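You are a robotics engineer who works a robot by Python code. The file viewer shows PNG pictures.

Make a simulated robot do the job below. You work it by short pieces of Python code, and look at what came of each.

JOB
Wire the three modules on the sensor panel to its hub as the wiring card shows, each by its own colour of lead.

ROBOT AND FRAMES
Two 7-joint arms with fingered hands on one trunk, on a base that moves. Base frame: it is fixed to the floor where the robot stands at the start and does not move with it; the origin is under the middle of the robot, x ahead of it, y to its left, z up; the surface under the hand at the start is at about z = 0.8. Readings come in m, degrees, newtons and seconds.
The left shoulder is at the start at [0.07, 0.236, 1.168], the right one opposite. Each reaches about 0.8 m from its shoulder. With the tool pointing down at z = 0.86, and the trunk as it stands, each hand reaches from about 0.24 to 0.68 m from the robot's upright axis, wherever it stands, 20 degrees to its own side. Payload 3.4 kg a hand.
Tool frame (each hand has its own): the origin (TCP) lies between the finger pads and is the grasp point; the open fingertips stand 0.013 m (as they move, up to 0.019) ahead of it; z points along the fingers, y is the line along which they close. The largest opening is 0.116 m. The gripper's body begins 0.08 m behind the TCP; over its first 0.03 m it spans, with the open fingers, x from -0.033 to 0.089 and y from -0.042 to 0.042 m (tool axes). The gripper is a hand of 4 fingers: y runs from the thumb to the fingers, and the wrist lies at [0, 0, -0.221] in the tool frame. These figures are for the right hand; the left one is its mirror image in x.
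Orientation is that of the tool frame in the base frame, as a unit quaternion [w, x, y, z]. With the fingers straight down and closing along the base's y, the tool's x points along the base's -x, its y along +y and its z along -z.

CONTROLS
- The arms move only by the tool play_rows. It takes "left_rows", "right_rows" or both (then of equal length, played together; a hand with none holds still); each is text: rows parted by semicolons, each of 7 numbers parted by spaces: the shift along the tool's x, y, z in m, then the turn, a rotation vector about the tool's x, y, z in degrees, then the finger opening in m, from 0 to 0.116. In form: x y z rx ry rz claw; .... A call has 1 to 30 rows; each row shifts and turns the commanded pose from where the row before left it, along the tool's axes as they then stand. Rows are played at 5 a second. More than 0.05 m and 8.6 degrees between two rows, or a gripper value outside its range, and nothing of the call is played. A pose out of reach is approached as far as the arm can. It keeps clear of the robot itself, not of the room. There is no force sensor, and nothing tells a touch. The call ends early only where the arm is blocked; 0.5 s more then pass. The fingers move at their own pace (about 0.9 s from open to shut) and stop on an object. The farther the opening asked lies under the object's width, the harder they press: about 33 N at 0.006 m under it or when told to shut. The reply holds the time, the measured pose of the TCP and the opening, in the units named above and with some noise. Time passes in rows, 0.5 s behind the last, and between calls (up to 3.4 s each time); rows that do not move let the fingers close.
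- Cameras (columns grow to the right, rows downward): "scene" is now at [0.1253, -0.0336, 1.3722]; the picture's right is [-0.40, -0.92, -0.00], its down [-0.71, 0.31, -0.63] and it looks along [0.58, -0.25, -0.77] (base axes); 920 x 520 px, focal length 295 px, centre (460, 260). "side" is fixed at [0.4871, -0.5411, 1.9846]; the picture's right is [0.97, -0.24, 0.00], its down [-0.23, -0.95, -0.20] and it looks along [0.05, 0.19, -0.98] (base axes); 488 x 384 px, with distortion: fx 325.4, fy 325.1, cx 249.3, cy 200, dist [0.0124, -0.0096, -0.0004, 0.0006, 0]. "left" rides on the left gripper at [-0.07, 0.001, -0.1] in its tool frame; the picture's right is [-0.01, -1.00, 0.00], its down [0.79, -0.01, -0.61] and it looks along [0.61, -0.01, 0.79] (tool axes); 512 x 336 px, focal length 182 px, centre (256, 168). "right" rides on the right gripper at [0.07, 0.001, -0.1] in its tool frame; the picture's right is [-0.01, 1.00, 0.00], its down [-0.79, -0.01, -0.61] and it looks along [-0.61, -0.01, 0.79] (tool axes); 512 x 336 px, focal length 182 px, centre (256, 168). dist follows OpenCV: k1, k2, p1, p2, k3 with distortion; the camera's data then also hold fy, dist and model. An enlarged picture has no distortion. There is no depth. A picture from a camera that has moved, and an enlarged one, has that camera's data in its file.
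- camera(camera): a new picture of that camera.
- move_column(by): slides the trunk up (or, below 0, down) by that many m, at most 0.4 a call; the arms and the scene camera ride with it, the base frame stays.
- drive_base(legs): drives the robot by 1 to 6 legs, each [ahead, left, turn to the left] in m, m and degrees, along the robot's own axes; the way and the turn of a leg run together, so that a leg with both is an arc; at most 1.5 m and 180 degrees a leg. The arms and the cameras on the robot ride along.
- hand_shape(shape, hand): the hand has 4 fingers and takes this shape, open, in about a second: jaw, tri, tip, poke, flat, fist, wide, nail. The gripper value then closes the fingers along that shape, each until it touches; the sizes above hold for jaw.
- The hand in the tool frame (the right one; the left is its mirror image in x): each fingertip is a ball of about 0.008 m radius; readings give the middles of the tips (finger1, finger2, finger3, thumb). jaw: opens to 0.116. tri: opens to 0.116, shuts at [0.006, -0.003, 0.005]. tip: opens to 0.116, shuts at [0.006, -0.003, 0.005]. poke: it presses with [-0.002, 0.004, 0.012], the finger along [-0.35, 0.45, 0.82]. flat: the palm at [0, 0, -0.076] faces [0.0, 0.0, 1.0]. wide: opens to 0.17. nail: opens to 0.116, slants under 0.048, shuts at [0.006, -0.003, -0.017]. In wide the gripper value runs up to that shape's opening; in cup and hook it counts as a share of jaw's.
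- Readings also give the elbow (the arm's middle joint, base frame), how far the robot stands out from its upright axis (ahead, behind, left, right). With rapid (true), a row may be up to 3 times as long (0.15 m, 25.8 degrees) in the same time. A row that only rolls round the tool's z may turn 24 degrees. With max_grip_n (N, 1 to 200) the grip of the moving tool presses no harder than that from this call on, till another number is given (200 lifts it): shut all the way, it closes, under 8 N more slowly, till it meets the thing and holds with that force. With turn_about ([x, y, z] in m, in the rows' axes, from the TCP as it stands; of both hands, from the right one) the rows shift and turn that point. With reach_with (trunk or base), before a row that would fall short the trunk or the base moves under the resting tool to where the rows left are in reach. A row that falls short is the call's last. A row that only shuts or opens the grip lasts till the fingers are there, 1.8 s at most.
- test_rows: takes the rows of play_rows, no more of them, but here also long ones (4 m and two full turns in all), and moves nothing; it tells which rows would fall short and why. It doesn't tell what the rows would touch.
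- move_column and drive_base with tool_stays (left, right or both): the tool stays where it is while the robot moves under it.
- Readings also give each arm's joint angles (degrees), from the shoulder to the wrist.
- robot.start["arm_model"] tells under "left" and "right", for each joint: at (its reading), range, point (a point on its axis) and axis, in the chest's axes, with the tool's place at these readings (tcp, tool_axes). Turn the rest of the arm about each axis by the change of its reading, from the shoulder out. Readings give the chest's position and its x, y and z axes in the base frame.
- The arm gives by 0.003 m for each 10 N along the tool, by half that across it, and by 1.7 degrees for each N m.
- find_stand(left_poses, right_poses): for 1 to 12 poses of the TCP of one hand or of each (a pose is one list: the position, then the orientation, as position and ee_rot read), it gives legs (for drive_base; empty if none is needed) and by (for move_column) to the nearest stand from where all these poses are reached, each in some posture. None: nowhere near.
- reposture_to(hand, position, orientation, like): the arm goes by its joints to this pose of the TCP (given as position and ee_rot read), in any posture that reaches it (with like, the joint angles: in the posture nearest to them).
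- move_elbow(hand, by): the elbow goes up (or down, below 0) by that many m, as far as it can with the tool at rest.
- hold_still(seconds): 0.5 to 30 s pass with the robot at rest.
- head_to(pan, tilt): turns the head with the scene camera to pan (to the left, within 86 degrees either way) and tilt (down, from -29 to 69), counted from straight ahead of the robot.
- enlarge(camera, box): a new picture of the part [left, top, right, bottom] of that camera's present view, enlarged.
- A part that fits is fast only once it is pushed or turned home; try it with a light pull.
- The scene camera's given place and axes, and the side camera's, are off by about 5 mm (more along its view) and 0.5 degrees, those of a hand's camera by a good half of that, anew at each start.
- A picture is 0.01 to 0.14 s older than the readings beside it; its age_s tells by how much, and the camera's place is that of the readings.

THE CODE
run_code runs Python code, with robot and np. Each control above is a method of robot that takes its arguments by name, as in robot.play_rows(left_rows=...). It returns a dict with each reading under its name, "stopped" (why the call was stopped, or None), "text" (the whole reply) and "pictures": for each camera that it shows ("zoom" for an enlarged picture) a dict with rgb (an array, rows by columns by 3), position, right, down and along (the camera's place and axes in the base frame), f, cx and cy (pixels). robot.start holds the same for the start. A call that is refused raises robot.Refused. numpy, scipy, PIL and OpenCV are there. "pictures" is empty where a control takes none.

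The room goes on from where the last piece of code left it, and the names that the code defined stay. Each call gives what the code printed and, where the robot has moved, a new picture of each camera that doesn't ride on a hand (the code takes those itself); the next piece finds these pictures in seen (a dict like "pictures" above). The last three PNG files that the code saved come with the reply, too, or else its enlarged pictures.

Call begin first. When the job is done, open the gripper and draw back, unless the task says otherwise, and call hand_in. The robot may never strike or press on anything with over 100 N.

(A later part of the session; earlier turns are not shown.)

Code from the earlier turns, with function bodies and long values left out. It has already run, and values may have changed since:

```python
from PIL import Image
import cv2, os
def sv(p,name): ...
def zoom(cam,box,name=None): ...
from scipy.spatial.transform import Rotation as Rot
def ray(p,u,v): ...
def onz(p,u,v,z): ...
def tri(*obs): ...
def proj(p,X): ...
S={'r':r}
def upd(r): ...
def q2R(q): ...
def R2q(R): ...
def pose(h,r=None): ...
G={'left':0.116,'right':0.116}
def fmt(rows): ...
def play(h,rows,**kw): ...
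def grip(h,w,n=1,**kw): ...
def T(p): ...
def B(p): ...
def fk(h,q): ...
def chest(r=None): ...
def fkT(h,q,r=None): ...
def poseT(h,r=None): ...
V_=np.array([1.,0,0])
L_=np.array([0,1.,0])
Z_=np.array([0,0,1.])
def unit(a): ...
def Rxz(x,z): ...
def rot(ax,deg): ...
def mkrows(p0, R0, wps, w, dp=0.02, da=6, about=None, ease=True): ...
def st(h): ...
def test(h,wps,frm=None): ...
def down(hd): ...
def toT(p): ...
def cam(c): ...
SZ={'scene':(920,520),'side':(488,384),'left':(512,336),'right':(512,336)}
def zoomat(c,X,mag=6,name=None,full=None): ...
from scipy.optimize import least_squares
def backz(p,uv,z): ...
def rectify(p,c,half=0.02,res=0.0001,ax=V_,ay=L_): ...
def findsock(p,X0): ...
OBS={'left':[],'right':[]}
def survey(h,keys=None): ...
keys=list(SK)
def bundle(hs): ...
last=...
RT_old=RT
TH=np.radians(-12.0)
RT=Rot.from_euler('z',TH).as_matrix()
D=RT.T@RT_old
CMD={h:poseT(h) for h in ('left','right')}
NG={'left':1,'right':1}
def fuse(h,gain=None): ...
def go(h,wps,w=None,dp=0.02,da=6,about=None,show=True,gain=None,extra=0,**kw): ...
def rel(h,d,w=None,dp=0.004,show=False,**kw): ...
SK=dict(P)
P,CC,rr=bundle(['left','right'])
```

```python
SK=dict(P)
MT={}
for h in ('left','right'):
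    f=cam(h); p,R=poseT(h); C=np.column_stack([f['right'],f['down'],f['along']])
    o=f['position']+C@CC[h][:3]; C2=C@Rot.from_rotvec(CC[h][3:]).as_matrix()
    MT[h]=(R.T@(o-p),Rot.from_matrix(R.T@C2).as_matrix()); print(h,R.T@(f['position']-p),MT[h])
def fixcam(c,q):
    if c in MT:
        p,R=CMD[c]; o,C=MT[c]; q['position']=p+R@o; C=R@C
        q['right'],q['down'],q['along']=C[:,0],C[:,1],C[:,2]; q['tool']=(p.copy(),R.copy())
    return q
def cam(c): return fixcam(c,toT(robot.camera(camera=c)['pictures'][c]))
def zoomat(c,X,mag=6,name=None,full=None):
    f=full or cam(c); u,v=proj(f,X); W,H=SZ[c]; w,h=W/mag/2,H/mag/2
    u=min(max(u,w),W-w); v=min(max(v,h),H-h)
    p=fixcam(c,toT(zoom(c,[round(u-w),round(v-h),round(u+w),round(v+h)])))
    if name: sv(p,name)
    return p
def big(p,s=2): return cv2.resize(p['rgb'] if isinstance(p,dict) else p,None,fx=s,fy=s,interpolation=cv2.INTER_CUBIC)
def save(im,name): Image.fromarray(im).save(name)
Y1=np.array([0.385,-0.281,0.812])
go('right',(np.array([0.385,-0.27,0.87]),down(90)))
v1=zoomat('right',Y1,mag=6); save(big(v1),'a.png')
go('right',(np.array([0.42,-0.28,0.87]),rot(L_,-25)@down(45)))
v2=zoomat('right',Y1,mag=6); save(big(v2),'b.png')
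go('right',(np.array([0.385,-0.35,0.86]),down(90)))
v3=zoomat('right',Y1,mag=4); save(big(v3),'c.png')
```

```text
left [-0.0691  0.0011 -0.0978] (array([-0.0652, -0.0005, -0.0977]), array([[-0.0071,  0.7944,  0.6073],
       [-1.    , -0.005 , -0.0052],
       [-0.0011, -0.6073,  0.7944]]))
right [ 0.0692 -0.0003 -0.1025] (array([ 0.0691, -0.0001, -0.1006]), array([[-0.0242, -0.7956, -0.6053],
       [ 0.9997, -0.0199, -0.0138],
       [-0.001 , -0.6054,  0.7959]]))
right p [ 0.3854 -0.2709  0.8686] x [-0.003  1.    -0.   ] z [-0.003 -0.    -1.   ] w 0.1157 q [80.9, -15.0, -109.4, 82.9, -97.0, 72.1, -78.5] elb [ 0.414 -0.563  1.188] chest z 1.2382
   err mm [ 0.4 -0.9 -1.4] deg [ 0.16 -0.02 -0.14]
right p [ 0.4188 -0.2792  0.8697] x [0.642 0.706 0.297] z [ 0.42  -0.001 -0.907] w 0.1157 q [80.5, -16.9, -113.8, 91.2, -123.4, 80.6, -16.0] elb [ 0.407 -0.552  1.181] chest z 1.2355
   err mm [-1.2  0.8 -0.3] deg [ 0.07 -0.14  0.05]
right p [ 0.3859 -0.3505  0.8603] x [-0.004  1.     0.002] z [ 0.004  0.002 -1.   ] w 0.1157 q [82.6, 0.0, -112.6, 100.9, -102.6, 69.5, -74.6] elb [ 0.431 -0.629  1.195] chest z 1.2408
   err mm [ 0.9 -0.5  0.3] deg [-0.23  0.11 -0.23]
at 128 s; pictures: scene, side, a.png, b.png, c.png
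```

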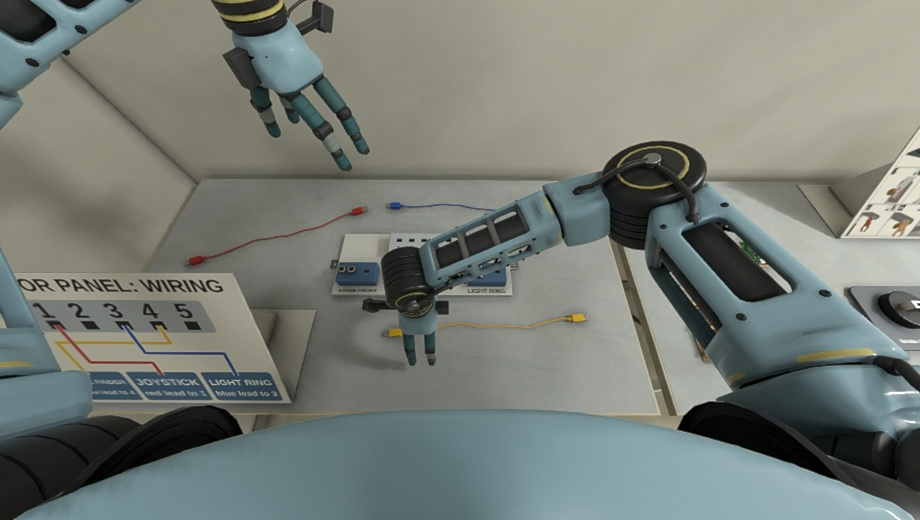

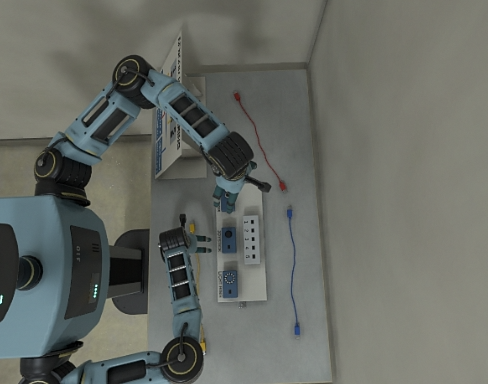

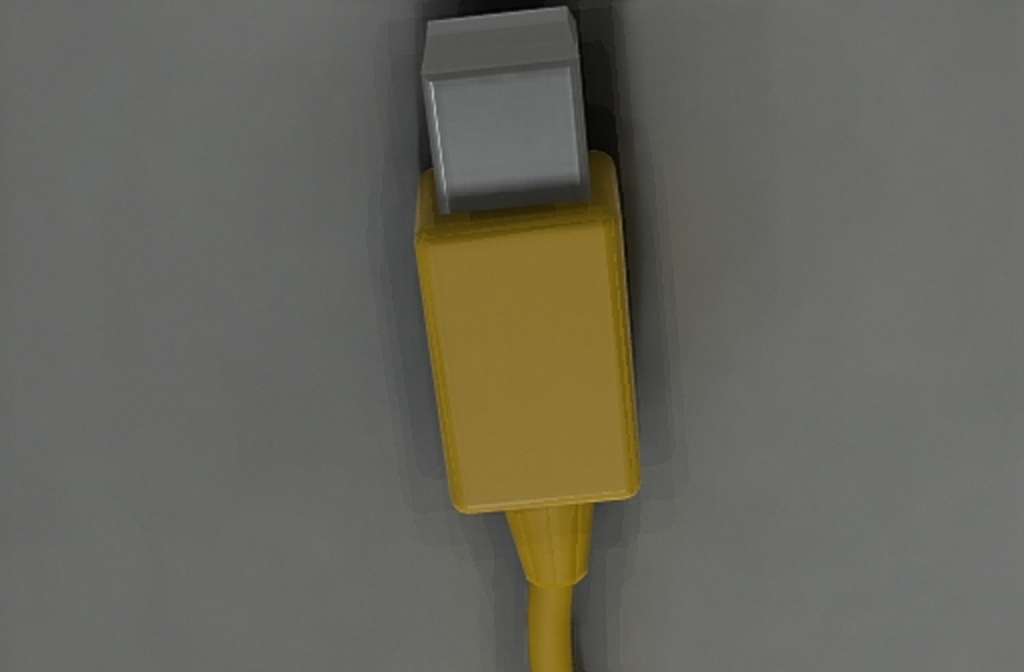

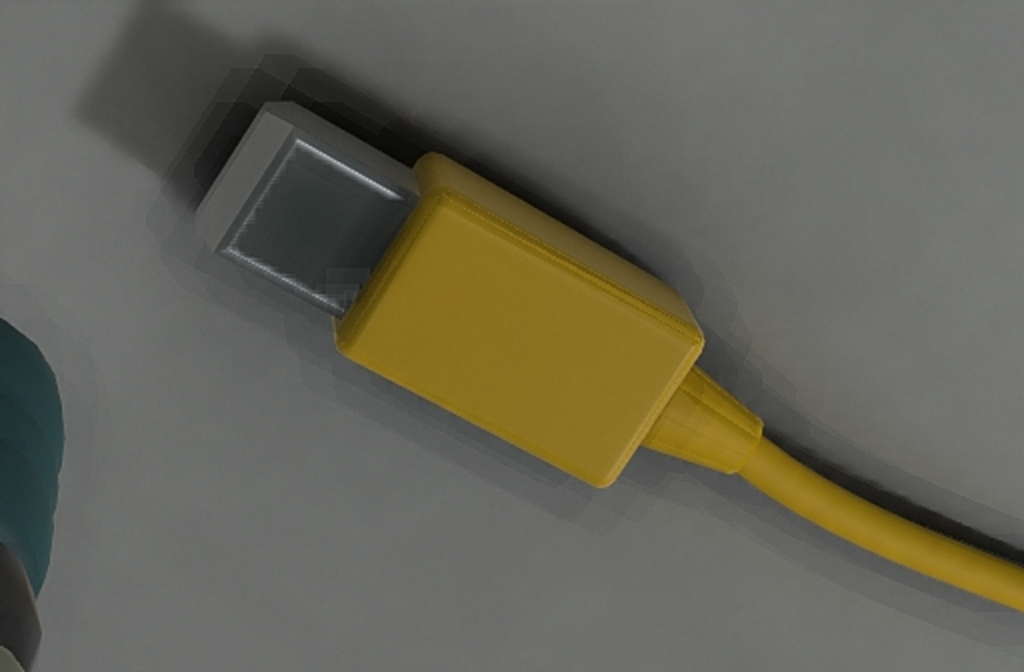

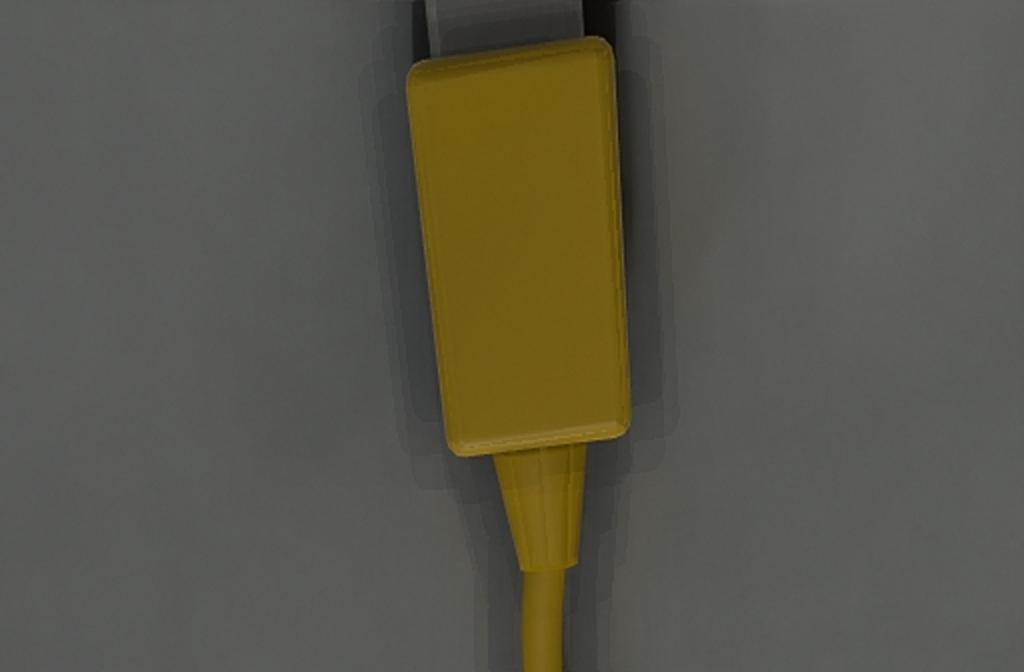

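```python
r=robot.camera(camera='right'); print([k for k in r]); print(r['text'])
acc={'left':[],'right':[]}
for i in range(8):
    d=np.array([0,0.004*(-1)**i,0.002*(-1)**i])
    rel('right',d); rel('left',d); upd(robot.hold_still(seconds=0.5))
    for h in ('left','right'):
        f=toT(robot.camera(camera=h)['pictures'][h]); p,R=poseT(h); pc,Rc=CMD[h]; C=np.column_stack([f['right'],f['down'],f['along']])
        acc[h].append(np.r_[R.T@(f['position']-p)*1000,Rc.T@(f['position']-pc)*1000,(p-pc)*1000,np.degrees(Rot.from_matrix(R.T@C).as_rotvec()),np.degrees(Rot.from_matrix(Rc.T@C).as_rotvec())])
for h in acc: print(h); print(np.array(acc[h]).round(1))
```

```text
['stopped', 'text', 'taken', 'pictures']
taken
left
[[ -71.5    0.4  -98.7  -69.1    2.2  -97.6   -1.1    2.4   -1.3  -29.    29.5  -86.9  -28.8   29.5  -86.9]
 [ -70.    -0.5 -100.3  -69.3   -0.   -99.7   -0.3    0.3   -0.8  -29.    29.5  -86.9  -28.8   29.5  -87. ]
 [ -69.9    1.   -98.9  -69.7    1.   -97.7    0.    -0.3   -1.4  -29.1   29.5  -86.8  -28.9   29.5  -86.8]
 [ -69.9    0.1 -100.1  -68.8    0.5  -98.9   -0.6    0.4   -1.4  -29.    29.5  -87.   -28.8   29.5  -87. ]
 [ -70.4    1.8  -98.2  -69.6    2.7  -97.5   -0.1    0.8   -0.9  -29.1   29.5  -86.9  -28.9   29.5  -86.9]
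 [ -70.3    1.6  -99.2  -69.5    1.7  -98.6   -0.5    0.1   -0.8  -29.    29.5  -86.8  -28.7   29.5  -86.9]
 [ -70.8    1.   -99.9  -69.8    1.3  -98.4   -0.6    0.3   -1.7  -29.1   29.6  -86.9  -28.8   29.5  -86.9]
 [ -70.5    1.1  -98.1  -70.2    2.   -97.8    0.3    0.5   -0.5  -29.1   29.5  -86.8  -28.9   29.5  -86.9]]
right
[[  68.8   -0.1  -98.4   68.7    0.3  -98.1    0.9   -0.5   -0.   -29.   -29.3   87.   -29.4  -29.3   86.9]
 [  69.4    1.1 -100.6   70.1    1.4  -99.2    0.9    0.3   -1.1  -29.   -29.4   87.   -29.4  -29.4   86.9]
 [  69.3    1.  -100.8   68.7    1.6  -99.5    1.2   -1.    -1.   -29.   -29.4   87.   -29.4  -29.3   86.9]
 [  70.1   -0.1 -101.2   69.3   -0.  -100.4    0.7   -1.2   -0.5  -28.9  -29.4   86.9  -29.3  -29.3   86.9]
 [  70.9    0.1 -100.1   69.7    0.1  -99.5    0.5   -1.6   -0.3  -28.9  -29.4   87.1  -29.3  -29.4   87.1]
 [  69.9    0.4 -100.3   69.8    0.1  -98.6    0.2   -0.5   -1.4  -28.9  -29.3   86.9  -29.3  -29.3   86.8]
 [  68.6    0.1 -100.3   69.6    0.1  -99.4    0.6    0.6   -0.6  -28.9  -29.4   87.   -29.2  -29.3   86.9]
 [  68.6    2.1 -100.5   68.7    1.2  -99.4   -0.3   -0.3   -0.8  -28.9  -29.4   87.1  -29.3  -29.3   87. ]]
at 144 s; pictures: scene, side
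```

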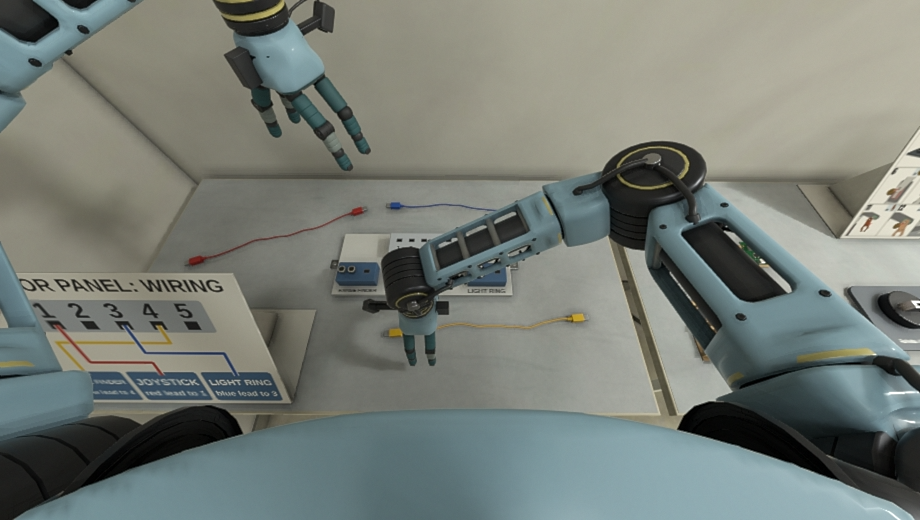

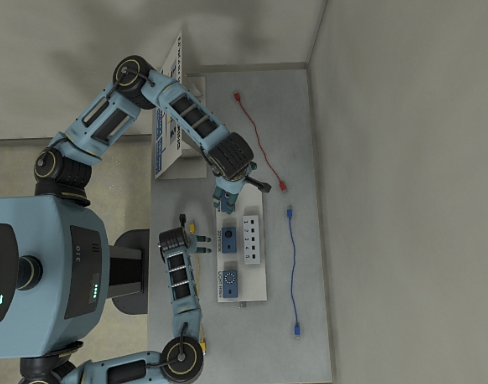

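```python
NOM={'left':np.array([-0.07,0.0008,-0.0998]),'right':np.array([0.07,0.0008,-0.0998])}
CN={h:Rot.from_rotvec(np.radians(np.array(acc[h])[:,9:12].mean(0))).as_matrix() for h in acc}
MTold=dict(MT)
MT={h:(NOM[h]+CN[h]@CC[h][:3],CN[h]@Rot.from_rotvec(CC[h][3:]).as_matrix()) for h in CN}
print(MT)
def fixcam(c,q):
    if c in MT:
        C=np.column_stack([q['right'],q['down'],q['along']]); R=Rot.from_matrix(C@CN[c].T).as_matrix()
        p1=q['position']-R@NOM[c]; p2=poseT(c)[0]; p3=CMD[c][0]
        p=(p1+p2+p3)/3 if np.linalg.norm(p3-(p1+p2)/2)<0.003 else (p1+p2)/2
        o,C=MT[c]; q['position']=p+R@o; C=R@C
        q['right'],q['down'],q['along']=C[:,0],C[:,1],C[:,2]; q['tool']=(p,R)
    return q
for v in (v1,v2,v3):
    p,R=v['tool']; v['position']=p+R@MT['right'][0]; C=R@MT['right'][1]; v['right'],v['down'],v['along']=C.T
def u2(uv,s=2): return (np.array(uv,float)+0.5)/s-0.5
cl=[(v1,(0,1,1),(415,238)),(v1,(0,-1,1),(618,219)),(v1,(1,-1,1),(641,497)),(v1,(1,1,1),(454,515)),(v1,(0,-1,-1),(613,147)),
    (v2,(0,1,1),(333,350)),(v2,(0,-1,1),(444,186)),(v2,(1,-1,1),(707,338)),(v2,(1,1,1),(606,492)),(v2,(0,-1,-1),(428,148)),
    (v3,(0,1,1),(404,63)),(v3,(0,-1,1),(612,33)),(v3,(1,-1,1),(632,435)),(v3,(1,1,1),(449,459))]
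for sg in (1,-1):
    def res(x):
        R=rot(Z_,x[3]); out=[]
        for v,(i,j,k),uv in cl:
            X=x[:3]+R@np.array([-i*x[4],sg*j*x[5]/2,k*x[6]/2]); out+=list(proj(v,X)-u2(uv))
        return out
    s=least_squares(res,[0.385,-0.27,0.807,90,0.025,0.016,0.011],x_scale=[.001,.001,.001,1,.001,.001,.001]); print(sg,s.x,np.std(s.fun),s.fun.round(0))
```

```text
{'left': (array([-0.0662, -0.0009, -0.0997]), array([[-0.0067,  0.7951,  0.6064],
       [-1.    , -0.0044, -0.0053],
       [-0.0015, -0.6064,  0.7951]])), 'right': (array([ 0.0699,  0.001 , -0.0979]), array([[-0.0215, -0.7979, -0.6024],
       [ 0.9998, -0.017 , -0.0132],
       [ 0.0003, -0.6026,  0.7981]]))}
1 [ 0.3866 -0.2689  0.8046 94.9239  0.0254  0.0158  0.0129] 2.590424936590922 [-0. -2.  0. -3. -0.  1. -1.  1. -1.  1. -3.  2. -5.  1. -2.  2. -3.  3. -2. -0.  5.  4.  5.  4.  4. -0.  4. -1.]
-1 [ 0.3866 -0.2689  0.8046 94.9239  0.0254 -0.0158  0.0129] 2.5904249405339557 [-0. -2.  0. -3. -0.  1. -1.  1. -1.  1. -3.  2. -5.  1. -2.  2. -3.  3. -2. -0.  5.  4.  5.  4.  4. -0.  4. -1.]
at 144 s; pictures: none, as the robot has not moved
```

```python
PL=dict(L=0.0255,W=0.016,H=0.012,ML=0.012,MW=0.012,MH=0.008)
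def plug_edges():
    E=[]
    for x0,x1,w,t in ((-PL['L'],0,PL['W'],PL['H']),(0,PL['ML'],PL['MW'],PL['MH'])):
        c=[np.array([x,j*w/2,k*t/2]) for x in (x0,x1) for j,k in ((1,1),(1,-1),(-1,-1),(-1,1))]
        for i in range(4): E+=[(c[i],c[(i+1)%4]),(c[4+i],c[4+(i+1)%4]),(c[i],c[4+i])]
    return E
def draw(p,plug=None,s=2,pts=(),socks=(),im=None,col=(0,255,0)):
    im=big(p,s).copy() if im is None else im
    def q(X): return tuple(int(round(c*16)) for c in ((proj(p,X)+0.5)*s-0.5))
    if plug is not None:
        for a,b in plug_edges(): cv2.line(im,q(plug[0]+plug[1]@a),q(plug[0]+plug[1]@b),col,1,cv2.LINE_AA,4)
    for X in pts: cv2.circle(im,q(X),3*16,(255,0,255),-1,cv2.LINE_AA,4)
    for X in socks:
        c=[X+np.array([i*0.0045,j*0.0065,0]) for i,j in ((1,1),(1,-1),(-1,-1),(-1,1))]
        for i in range(4): cv2.line(im,q(c[i]),q(c[(i+1)%4]),(0,255,255),1,cv2.LINE_AA,4)
    return im
def tips(h):
    p,R=poseT(h); return [p+R@np.array(t) for t in S['r'][h+'_fingertips']]
plug=(np.array([0.3866,-0.2689,0.8055]),rot(Z_,94.9))
a=plug[1][:,0]; hold=plug[0]-0.006*a
tcp=hold+0.019*a; tcp[2]=0.826
go('right',[(tcp+[0,0,0.035],down(94.9)),(tcp,down(94.9))],w=0.034,dp=0.012)
v=zoomat('right',plug[0],mag=2.5); save(draw(v,plug,pts=tips('right')),'a.png')
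zoomat('scene',plug[0],mag=6,name='b.png');
```

```text
right p [ 0.3875 -0.2571  0.8241] x [-0.088  0.996 -0.006] z [ 0.001 -0.006 -1.   ] w 0.0325 q [74.1, -19.9, -113.4, 72.3, -99.8, 69.1, -86.8] elb [ 0.396 -0.542  1.162] chest z 1.2402
   err mm [ 2.  -1.2 -1.9] deg [-0.02 -0.32 -0.13]
at 148 s; pictures: scene, side, a.png, b.png
```

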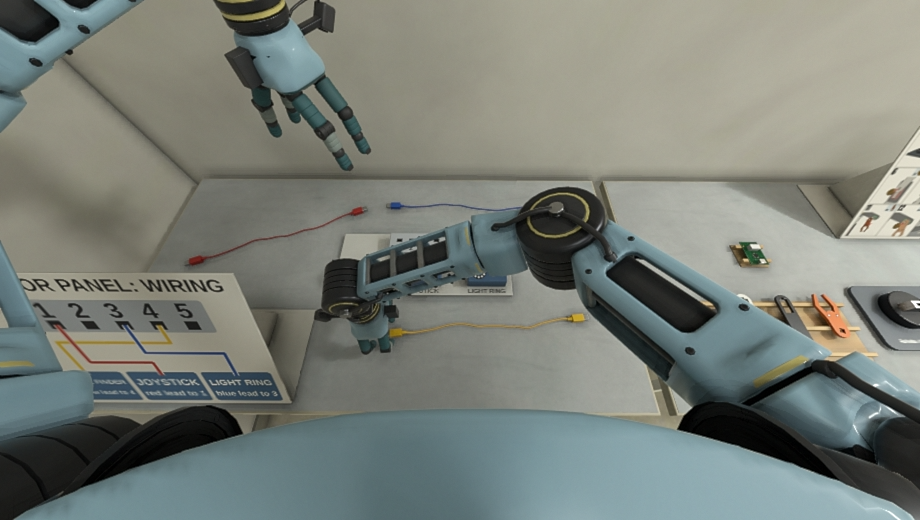

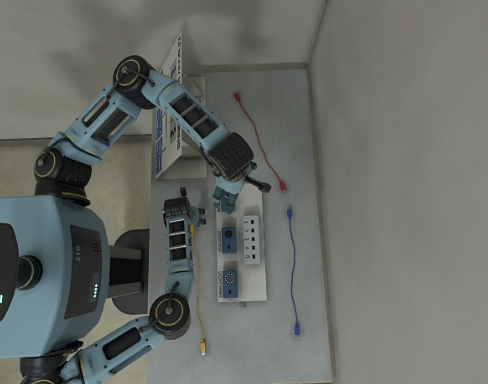

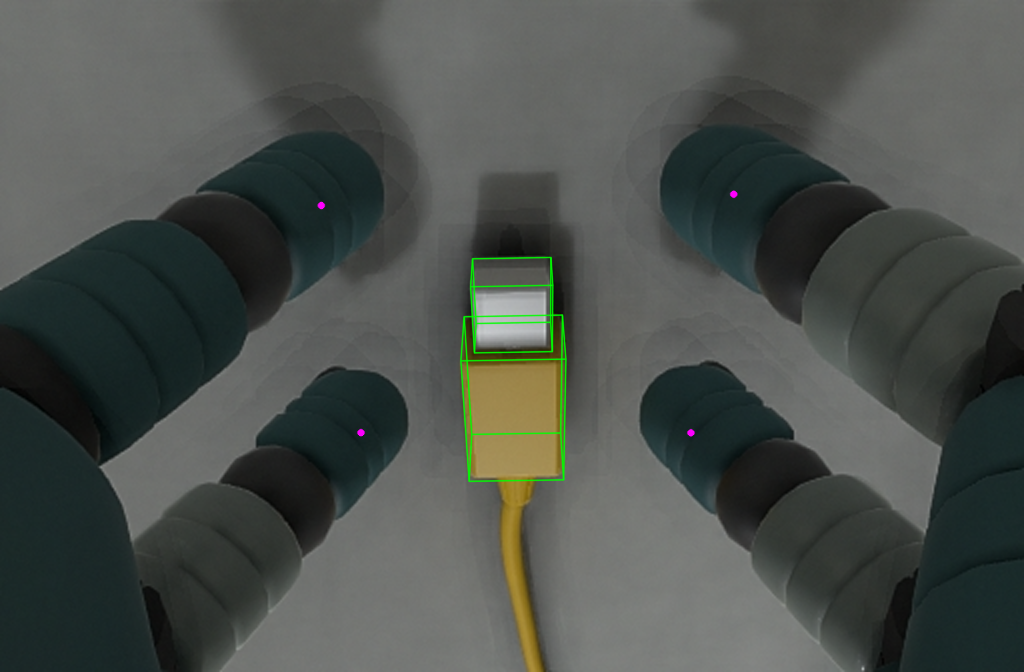

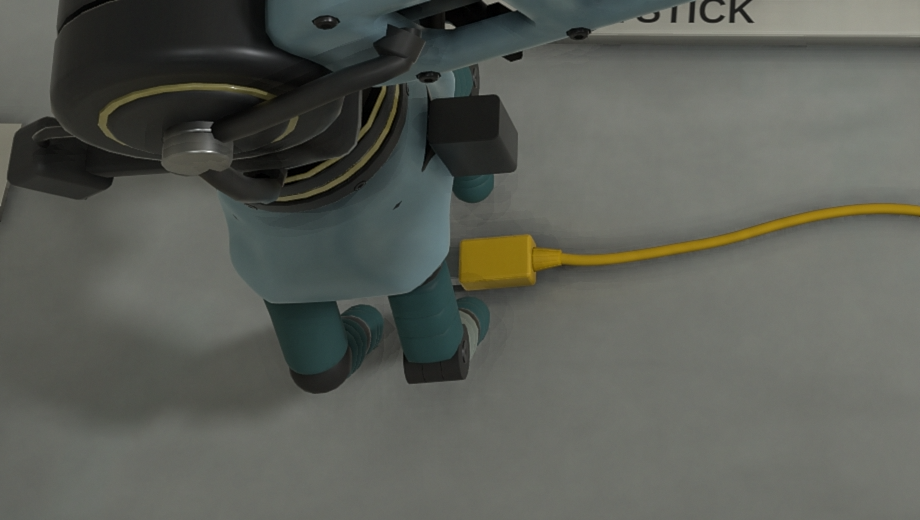

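```python
rel('right',[-0.0015,0.0005,-0.0112],dp=0.003); st('right'); print(S['r']['right_fingertips'])
v=zoomat('right',plug[0],mag=2.5); i1=draw(v,plug,pts=tips('right'),s=1.5)
grip('right',0.020); r=grip('right',0.008,n=2,max_grip_n=20); st('right'); print(r['right_fingertips'])
v=zoomat('right',plug[0],mag=2.5); i2=draw(v,plug,pts=tips('right'),s=1.5); save(np.hstack([i1,i2]),'a.png')
zoomat('scene',plug[0],mag=6,name='b.png');
```

```text
right p [ 0.3844 -0.2557  0.8147] x [-0.088  0.996 -0.004] z [-0.001 -0.004 -1.   ] w 0.0326 q [70.9, -19.6, -112.3, 71.2, -103.0, 70.1, -87.4] elb [ 0.391 -0.542  1.15 ] chest z 1.2381
[[0.0195, 0.0261, 0.0044], [-0.0199, 0.0246, 0.0047], [-0.0189, -0.0251, 0.0049], [0.0189, -0.0254, 0.0048]]
right p [ 0.3843 -0.2558  0.8142] x [-0.088  0.996 -0.004] z [ 0.002 -0.004 -1.   ] w 0.0113 q [70.9, -19.6, -112.3, 71.2, -103.1, 70.1, -87.4] elb [ 0.388 -0.539  1.144] chest z 1.2381
[[0.019, 0.0041, 0.0018], [-0.0192, 0.013, 0.0042], [-0.0198, -0.0132, 0.0045], [0.0188, -0.0075, 0.0017]]
at 151 s; pictures: scene, side, a.png, b.png
```

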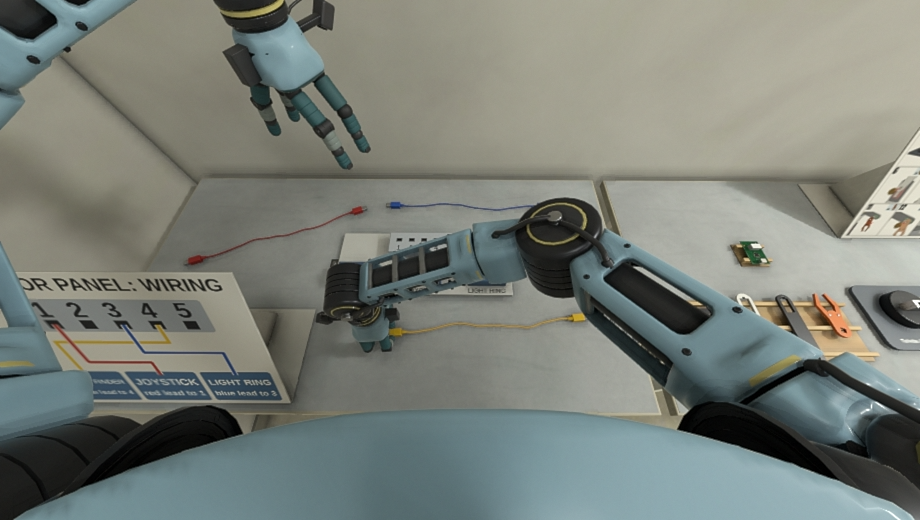

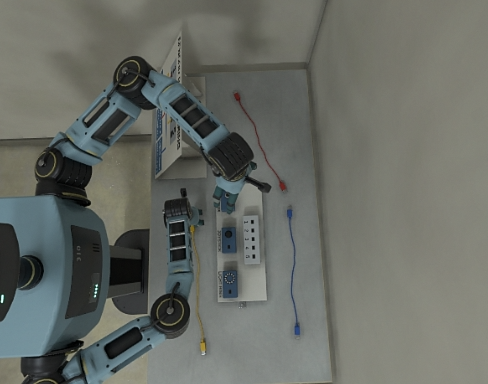

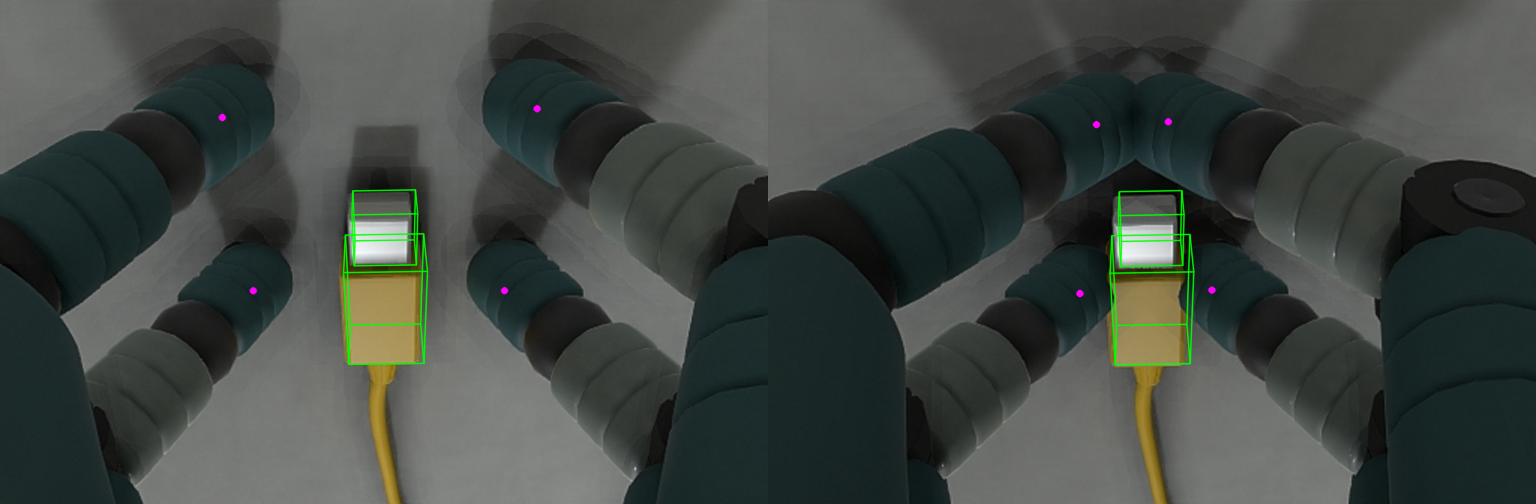

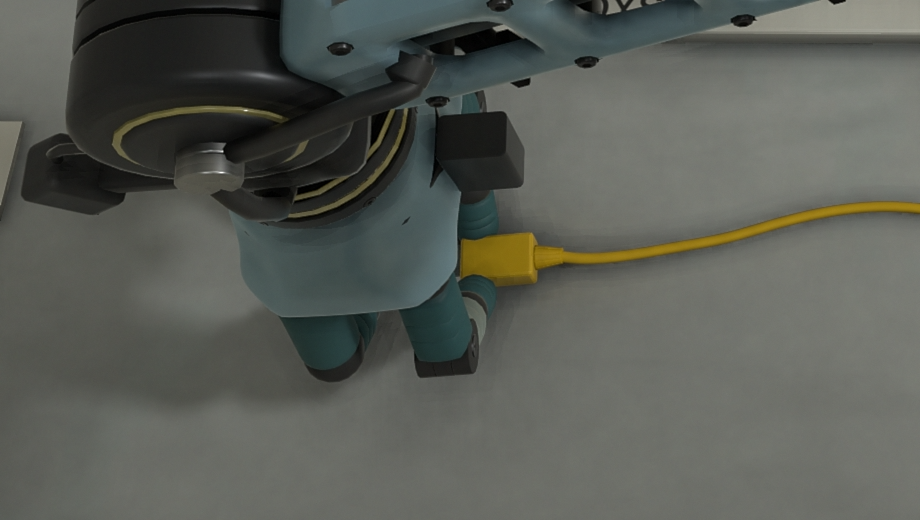

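```python
p,R=v['tool']; inA=(R.T@(plug[0]+[-0.0007,-0.0007,0]-p),R.T@plug[1]); print(inA)
def inworld(h,rel_,v=None):
    p,R=v['tool'] if v is not None else poseT(h); return (p+R@rel_[0],R@rel_[1])
rel('right',[0,0,0.03],dp=0.005)
v=zoomat('right',inworld('right',inA)[0],mag=2.5); i1=draw(v,inworld('right',inA,v),s=1.5)
rel('right',[0,-0.05,0.07],dp=0.01); st('right')
v=zoomat('right',inworld('right',inA)[0],mag=2.5); i2=draw(v,inworld('right',inA,v),s=1.5); save(np.hstack([i1,i2]),'a.png')
zoomat('scene',inworld('right',inA)[0]+[0,-0.12,-0.05],mag=2.5,name='b.png');
```

```text
(array([-0.0135,  0.0007,  0.0091]), array([[ 1.    ,  0.0034, -0.0082],
       [ 0.0035, -1.    ,  0.0034],
       [-0.0082, -0.0034, -1.    ]]))
right p [ 0.3841 -0.3053  0.9143] x [-0.088  0.996 -0.004] z [ 0.002 -0.004 -1.   ] w 0.0114 q [82.7, -5.9, -102.4, 95.8, -98.8, 79.4, -80.7] elb [ 0.427 -0.601  1.196] chest z 1.2377
at 156 s; pictures: scene, side, a.png, b.png
```

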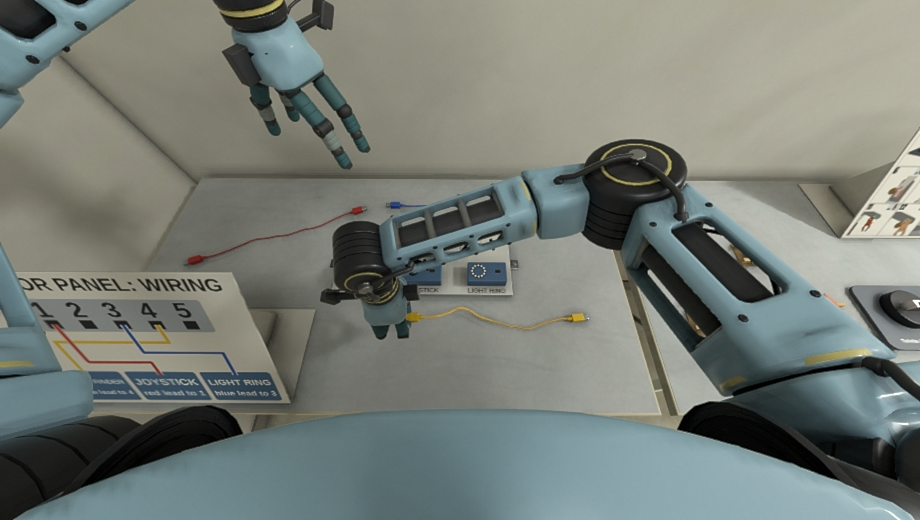

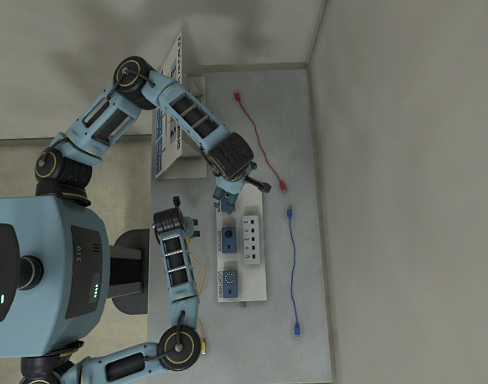

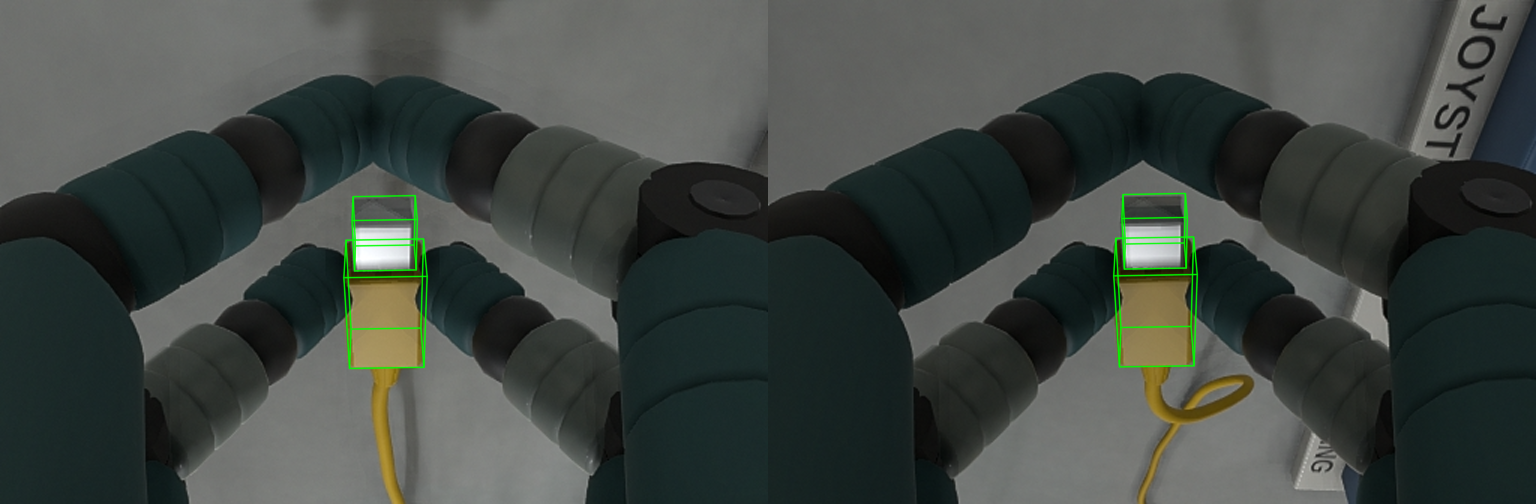

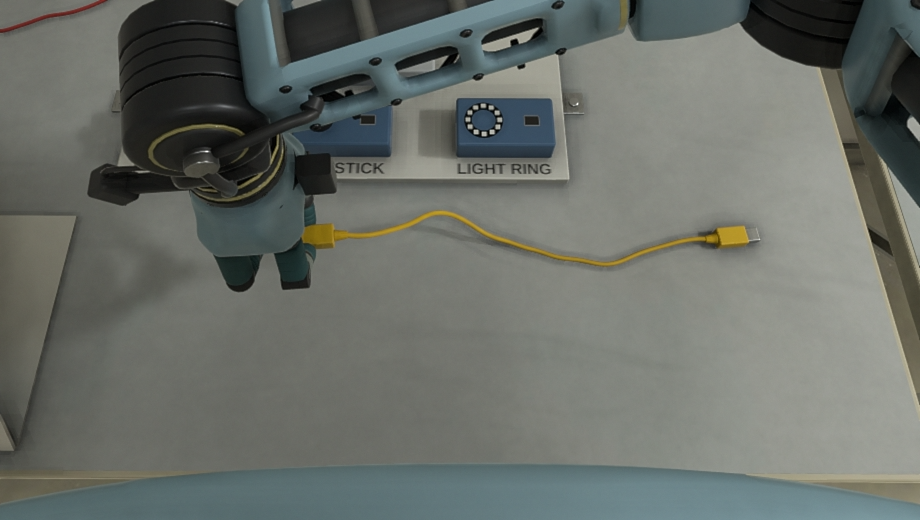

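```python
def dirv(hd,pitch): 
    hd,pitch=np.radians(hd),np.radians(pitch); return np.array([np.cos(hd)*np.cos(pitch),np.sin(hd)*np.cos(pitch),-np.sin(pitch)])
def plugH(H,hd=-40,pitch=45,tp=10):
    a=dirv(hd,pitch); zA=dirv(hd+90,0); t=-zA
    Rp=np.column_stack([a,np.cross(t,a),t]); Rp=rot(a,-tp)@Rp if (rot(a,-tp)@Rp)[2,2]>0 else rot(a,tp)@Rp
    return (np.array(H,float),Rp)
def toolfor(plug,rel_):
    R=plug[1]@rel_[1].T; return (plug[0]-R@rel_[0],R)
def Bgrasp(plug,theta=6,back=0.0185):
    a=plug[1][:,0]; w=plug[1][:,1]; w=w if w[2]<0 else -w   # w: the lower side
    th=np.radians(theta); z=a*np.cos(th)-w*np.sin(th); x=w*np.cos(th)+a*np.sin(th); R=Rxz(x,z)
    return (plug[0]-back*a-R@np.array([0.019,0,0.0042]),R)
pH=plugH([0.53,-0.43,1.0]); print(pH)
tA=toolfor(pH,inA); tB=Bgrasp(pH); print(tA,tB,sep='\n')
wpsA=[(np.array([0.44,-0.42,0.97]),down(10)),tA]
test('right',wpsA)
preB=(tB[0]-0.07*tB[1][:,2]-0.06*tB[1][:,0],tB[1])
test('left',[preB,tB])
```

```text
(array([ 0.53, -0.43,  1.  ]), array([[ 0.5417,  0.6451, -0.539 ],
       [-0.4545, -0.3146, -0.8333],
       [-0.7071,  0.6964,  0.1228]]))
(array([ 0.533 , -0.4439,  0.992 ]), array([[ 0.5483, -0.645 ,  0.5323],
       [-0.4488,  0.3102,  0.8381],
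       [-0.7057, -0.6984, -0.1194]]))
(array([ 0.5285, -0.4246,  1.0303]), array([[-0.5849,  0.539 ,  0.6061],
       [ 0.2654,  0.8333, -0.4849],
       [-0.7665, -0.1228, -0.6304]]))
every row is in reach
right fingertips at the last pose, as now bent (base frame): [[0.435, -0.555, 0.975], [0.416, -0.527, 0.995], [0.431, -0.538, 1.013], [0.442, -0.558, 0.982]]
left hand would fall short: row 3, 4, 5 (row 3: the arm would meet the other arm; short by 0.018 m and 5.0 degrees; the last pose is in reach with the trunk moved by -0.15 m; with reach_with the robot looks for a place from which the rows are in reach)
left fingertips at the last pose, as now bent (base frame): [[0.487, -0.489, 1.033], [0.467, -0.474, 1.004], [0.375, -0.567, 1.02], [0.394, -0.582, 1.049]]
at 156 s; pictures: scene, side
```

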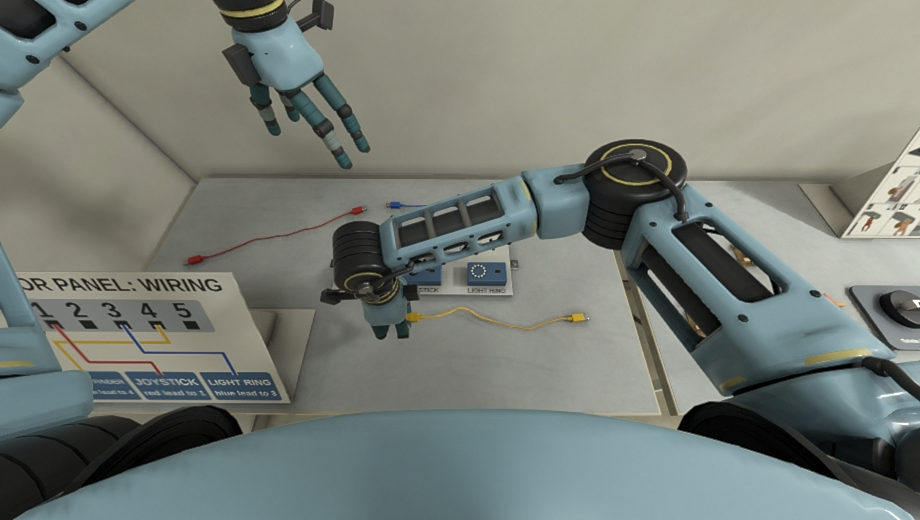

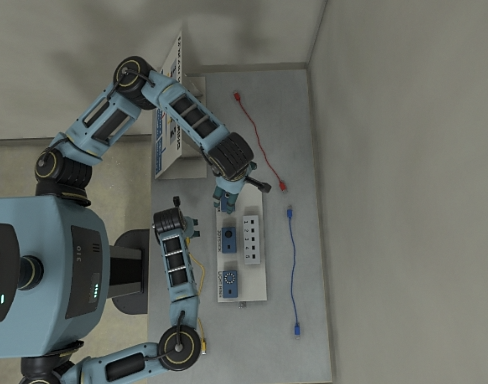

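```python
go('right',wpsA[0],dp=0.015,da=5)
go('right',wpsA[1],dp=0.015,da=5)
v=zoomat('right',inworld('right',inA)[0],mag=2.5); save(draw(v,inworld('right',inA,v),s=1.5),'a.png')
zoomat('scene',pH[0]+[-0.05,0,-0.05],mag=2.5,name='b.png');
grip('left',0.028)
test('left',[preB,tB])
```

```text
right p [ 0.4395 -0.4201  0.9689] x [ 0.984  0.177 -0.   ] z [-0.     0.002 -1.   ] w 0.0114 q [86.5, 20.2, -95.2, 112.6, -95.5, 85.3, -6.3] elb [ 0.429 -0.726  1.218] chest z 1.238
   err mm [-0.5 -0.1 -1.1] deg [ 0.11 -0.   -0.17]
right p [ 0.5335 -0.4444  0.9904] x [ 0.549 -0.448 -0.706] z [ 0.528  0.841 -0.123] w 0.0114 q [40.6, 59.8, -80.8, 120.7, -88.4, -11.6, 6.3] elb [ 0.274 -0.883  1.12 ] chest z 1.238
   err mm [ 0.4 -0.5 -1.6] deg [-0.34 -0.08  0.  ]
every row is in reach
left fingertips at the last pose, as now bent (base frame): [[0.456, -0.52, 1.038], [0.437, -0.505, 1.009], [0.407, -0.535, 1.014], [0.426, -0.55, 1.043]]
at 169 s; pictures: scene, side, a.png, b.png
```

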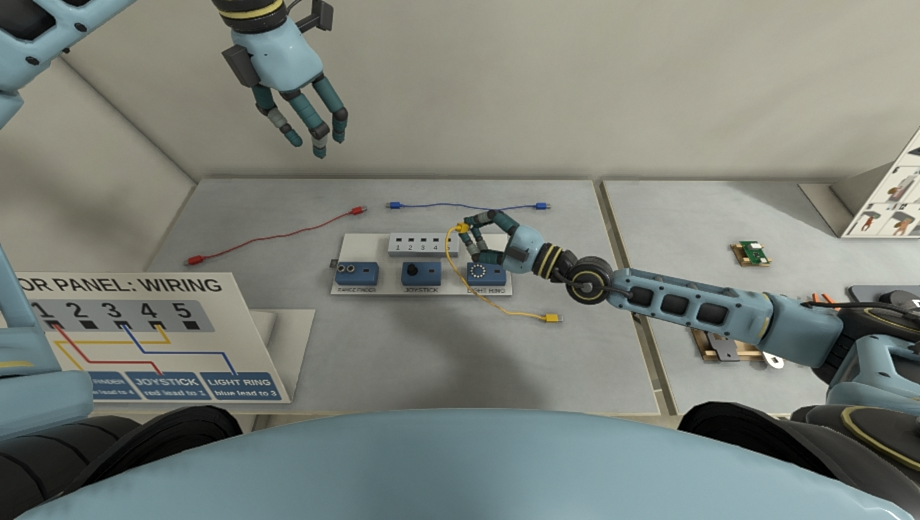

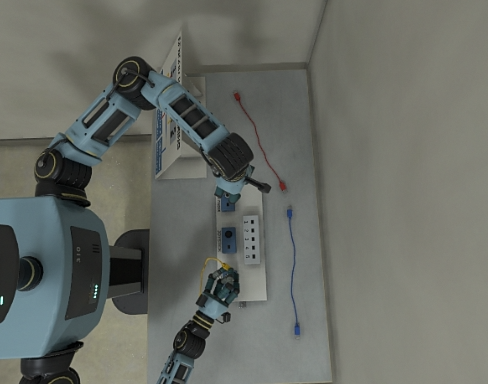

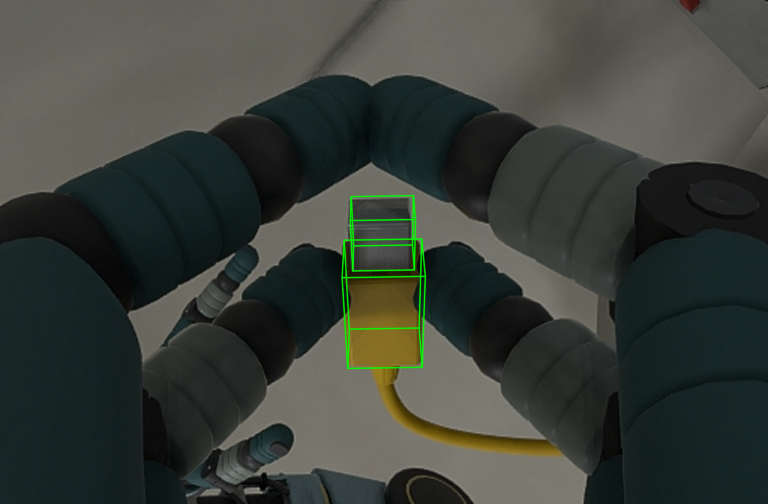

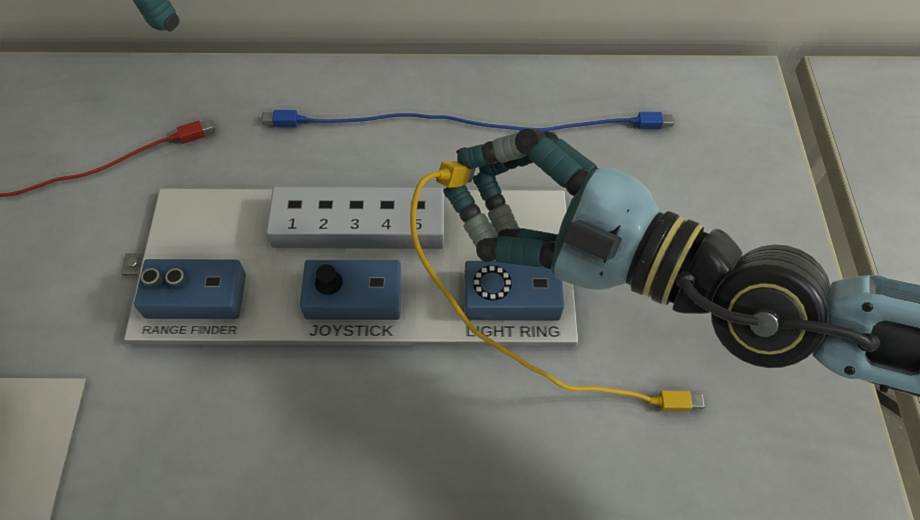

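```python
pw=inworld('right',inA,v); tB=Bgrasp(pw)
preB=(tB[0]-0.07*tB[1][:,2]-0.06*tB[1][:,0],tB[1])
go('left',preB)
go('left',(tB[0]-0.03*tB[1][:,2],tB[1]),dp=0.012)
vl=zoomat('left',pw[0],mag=2.5); vr=zoomat('right',pw[0],mag=2)
save(draw(vl,pw,pts=tips('left')),'a.png'); save(draw(vr,pw,pts=tips('left')),'b.png')
zoomat('scene',pH[0],mag=4,name='c.png');
```

```text
left p [ 0.5215 -0.4066  1.1184] x [-0.59   0.261 -0.764] z [ 0.605 -0.484 -0.633] w 0.0275 q [95.2, 49.4, -88.7, 139.0, -127.0, 60.8, -19.0] elb [0.348 0.002 1.25 ] chest z 1.233
   err mm [ 0.3  0.1 -1.4] deg [ 0.25  0.11 -0.02]
left p [ 0.5103 -0.4096  1.0486] x [-0.589  0.259 -0.766] z [ 0.607 -0.484 -0.63 ] w 0.0275 q [84.4, 48.6, -95.4, 140.2, -145.6, 59.4, -13.7] elb [0.352 0.001 1.212] chest z 1.233
   err mm [ 0.1  0.6 -0. ] deg [ 0.2  -0.05 -0.05]
at 174 s; pictures: scene, side, a.png, b.png, c.png
```

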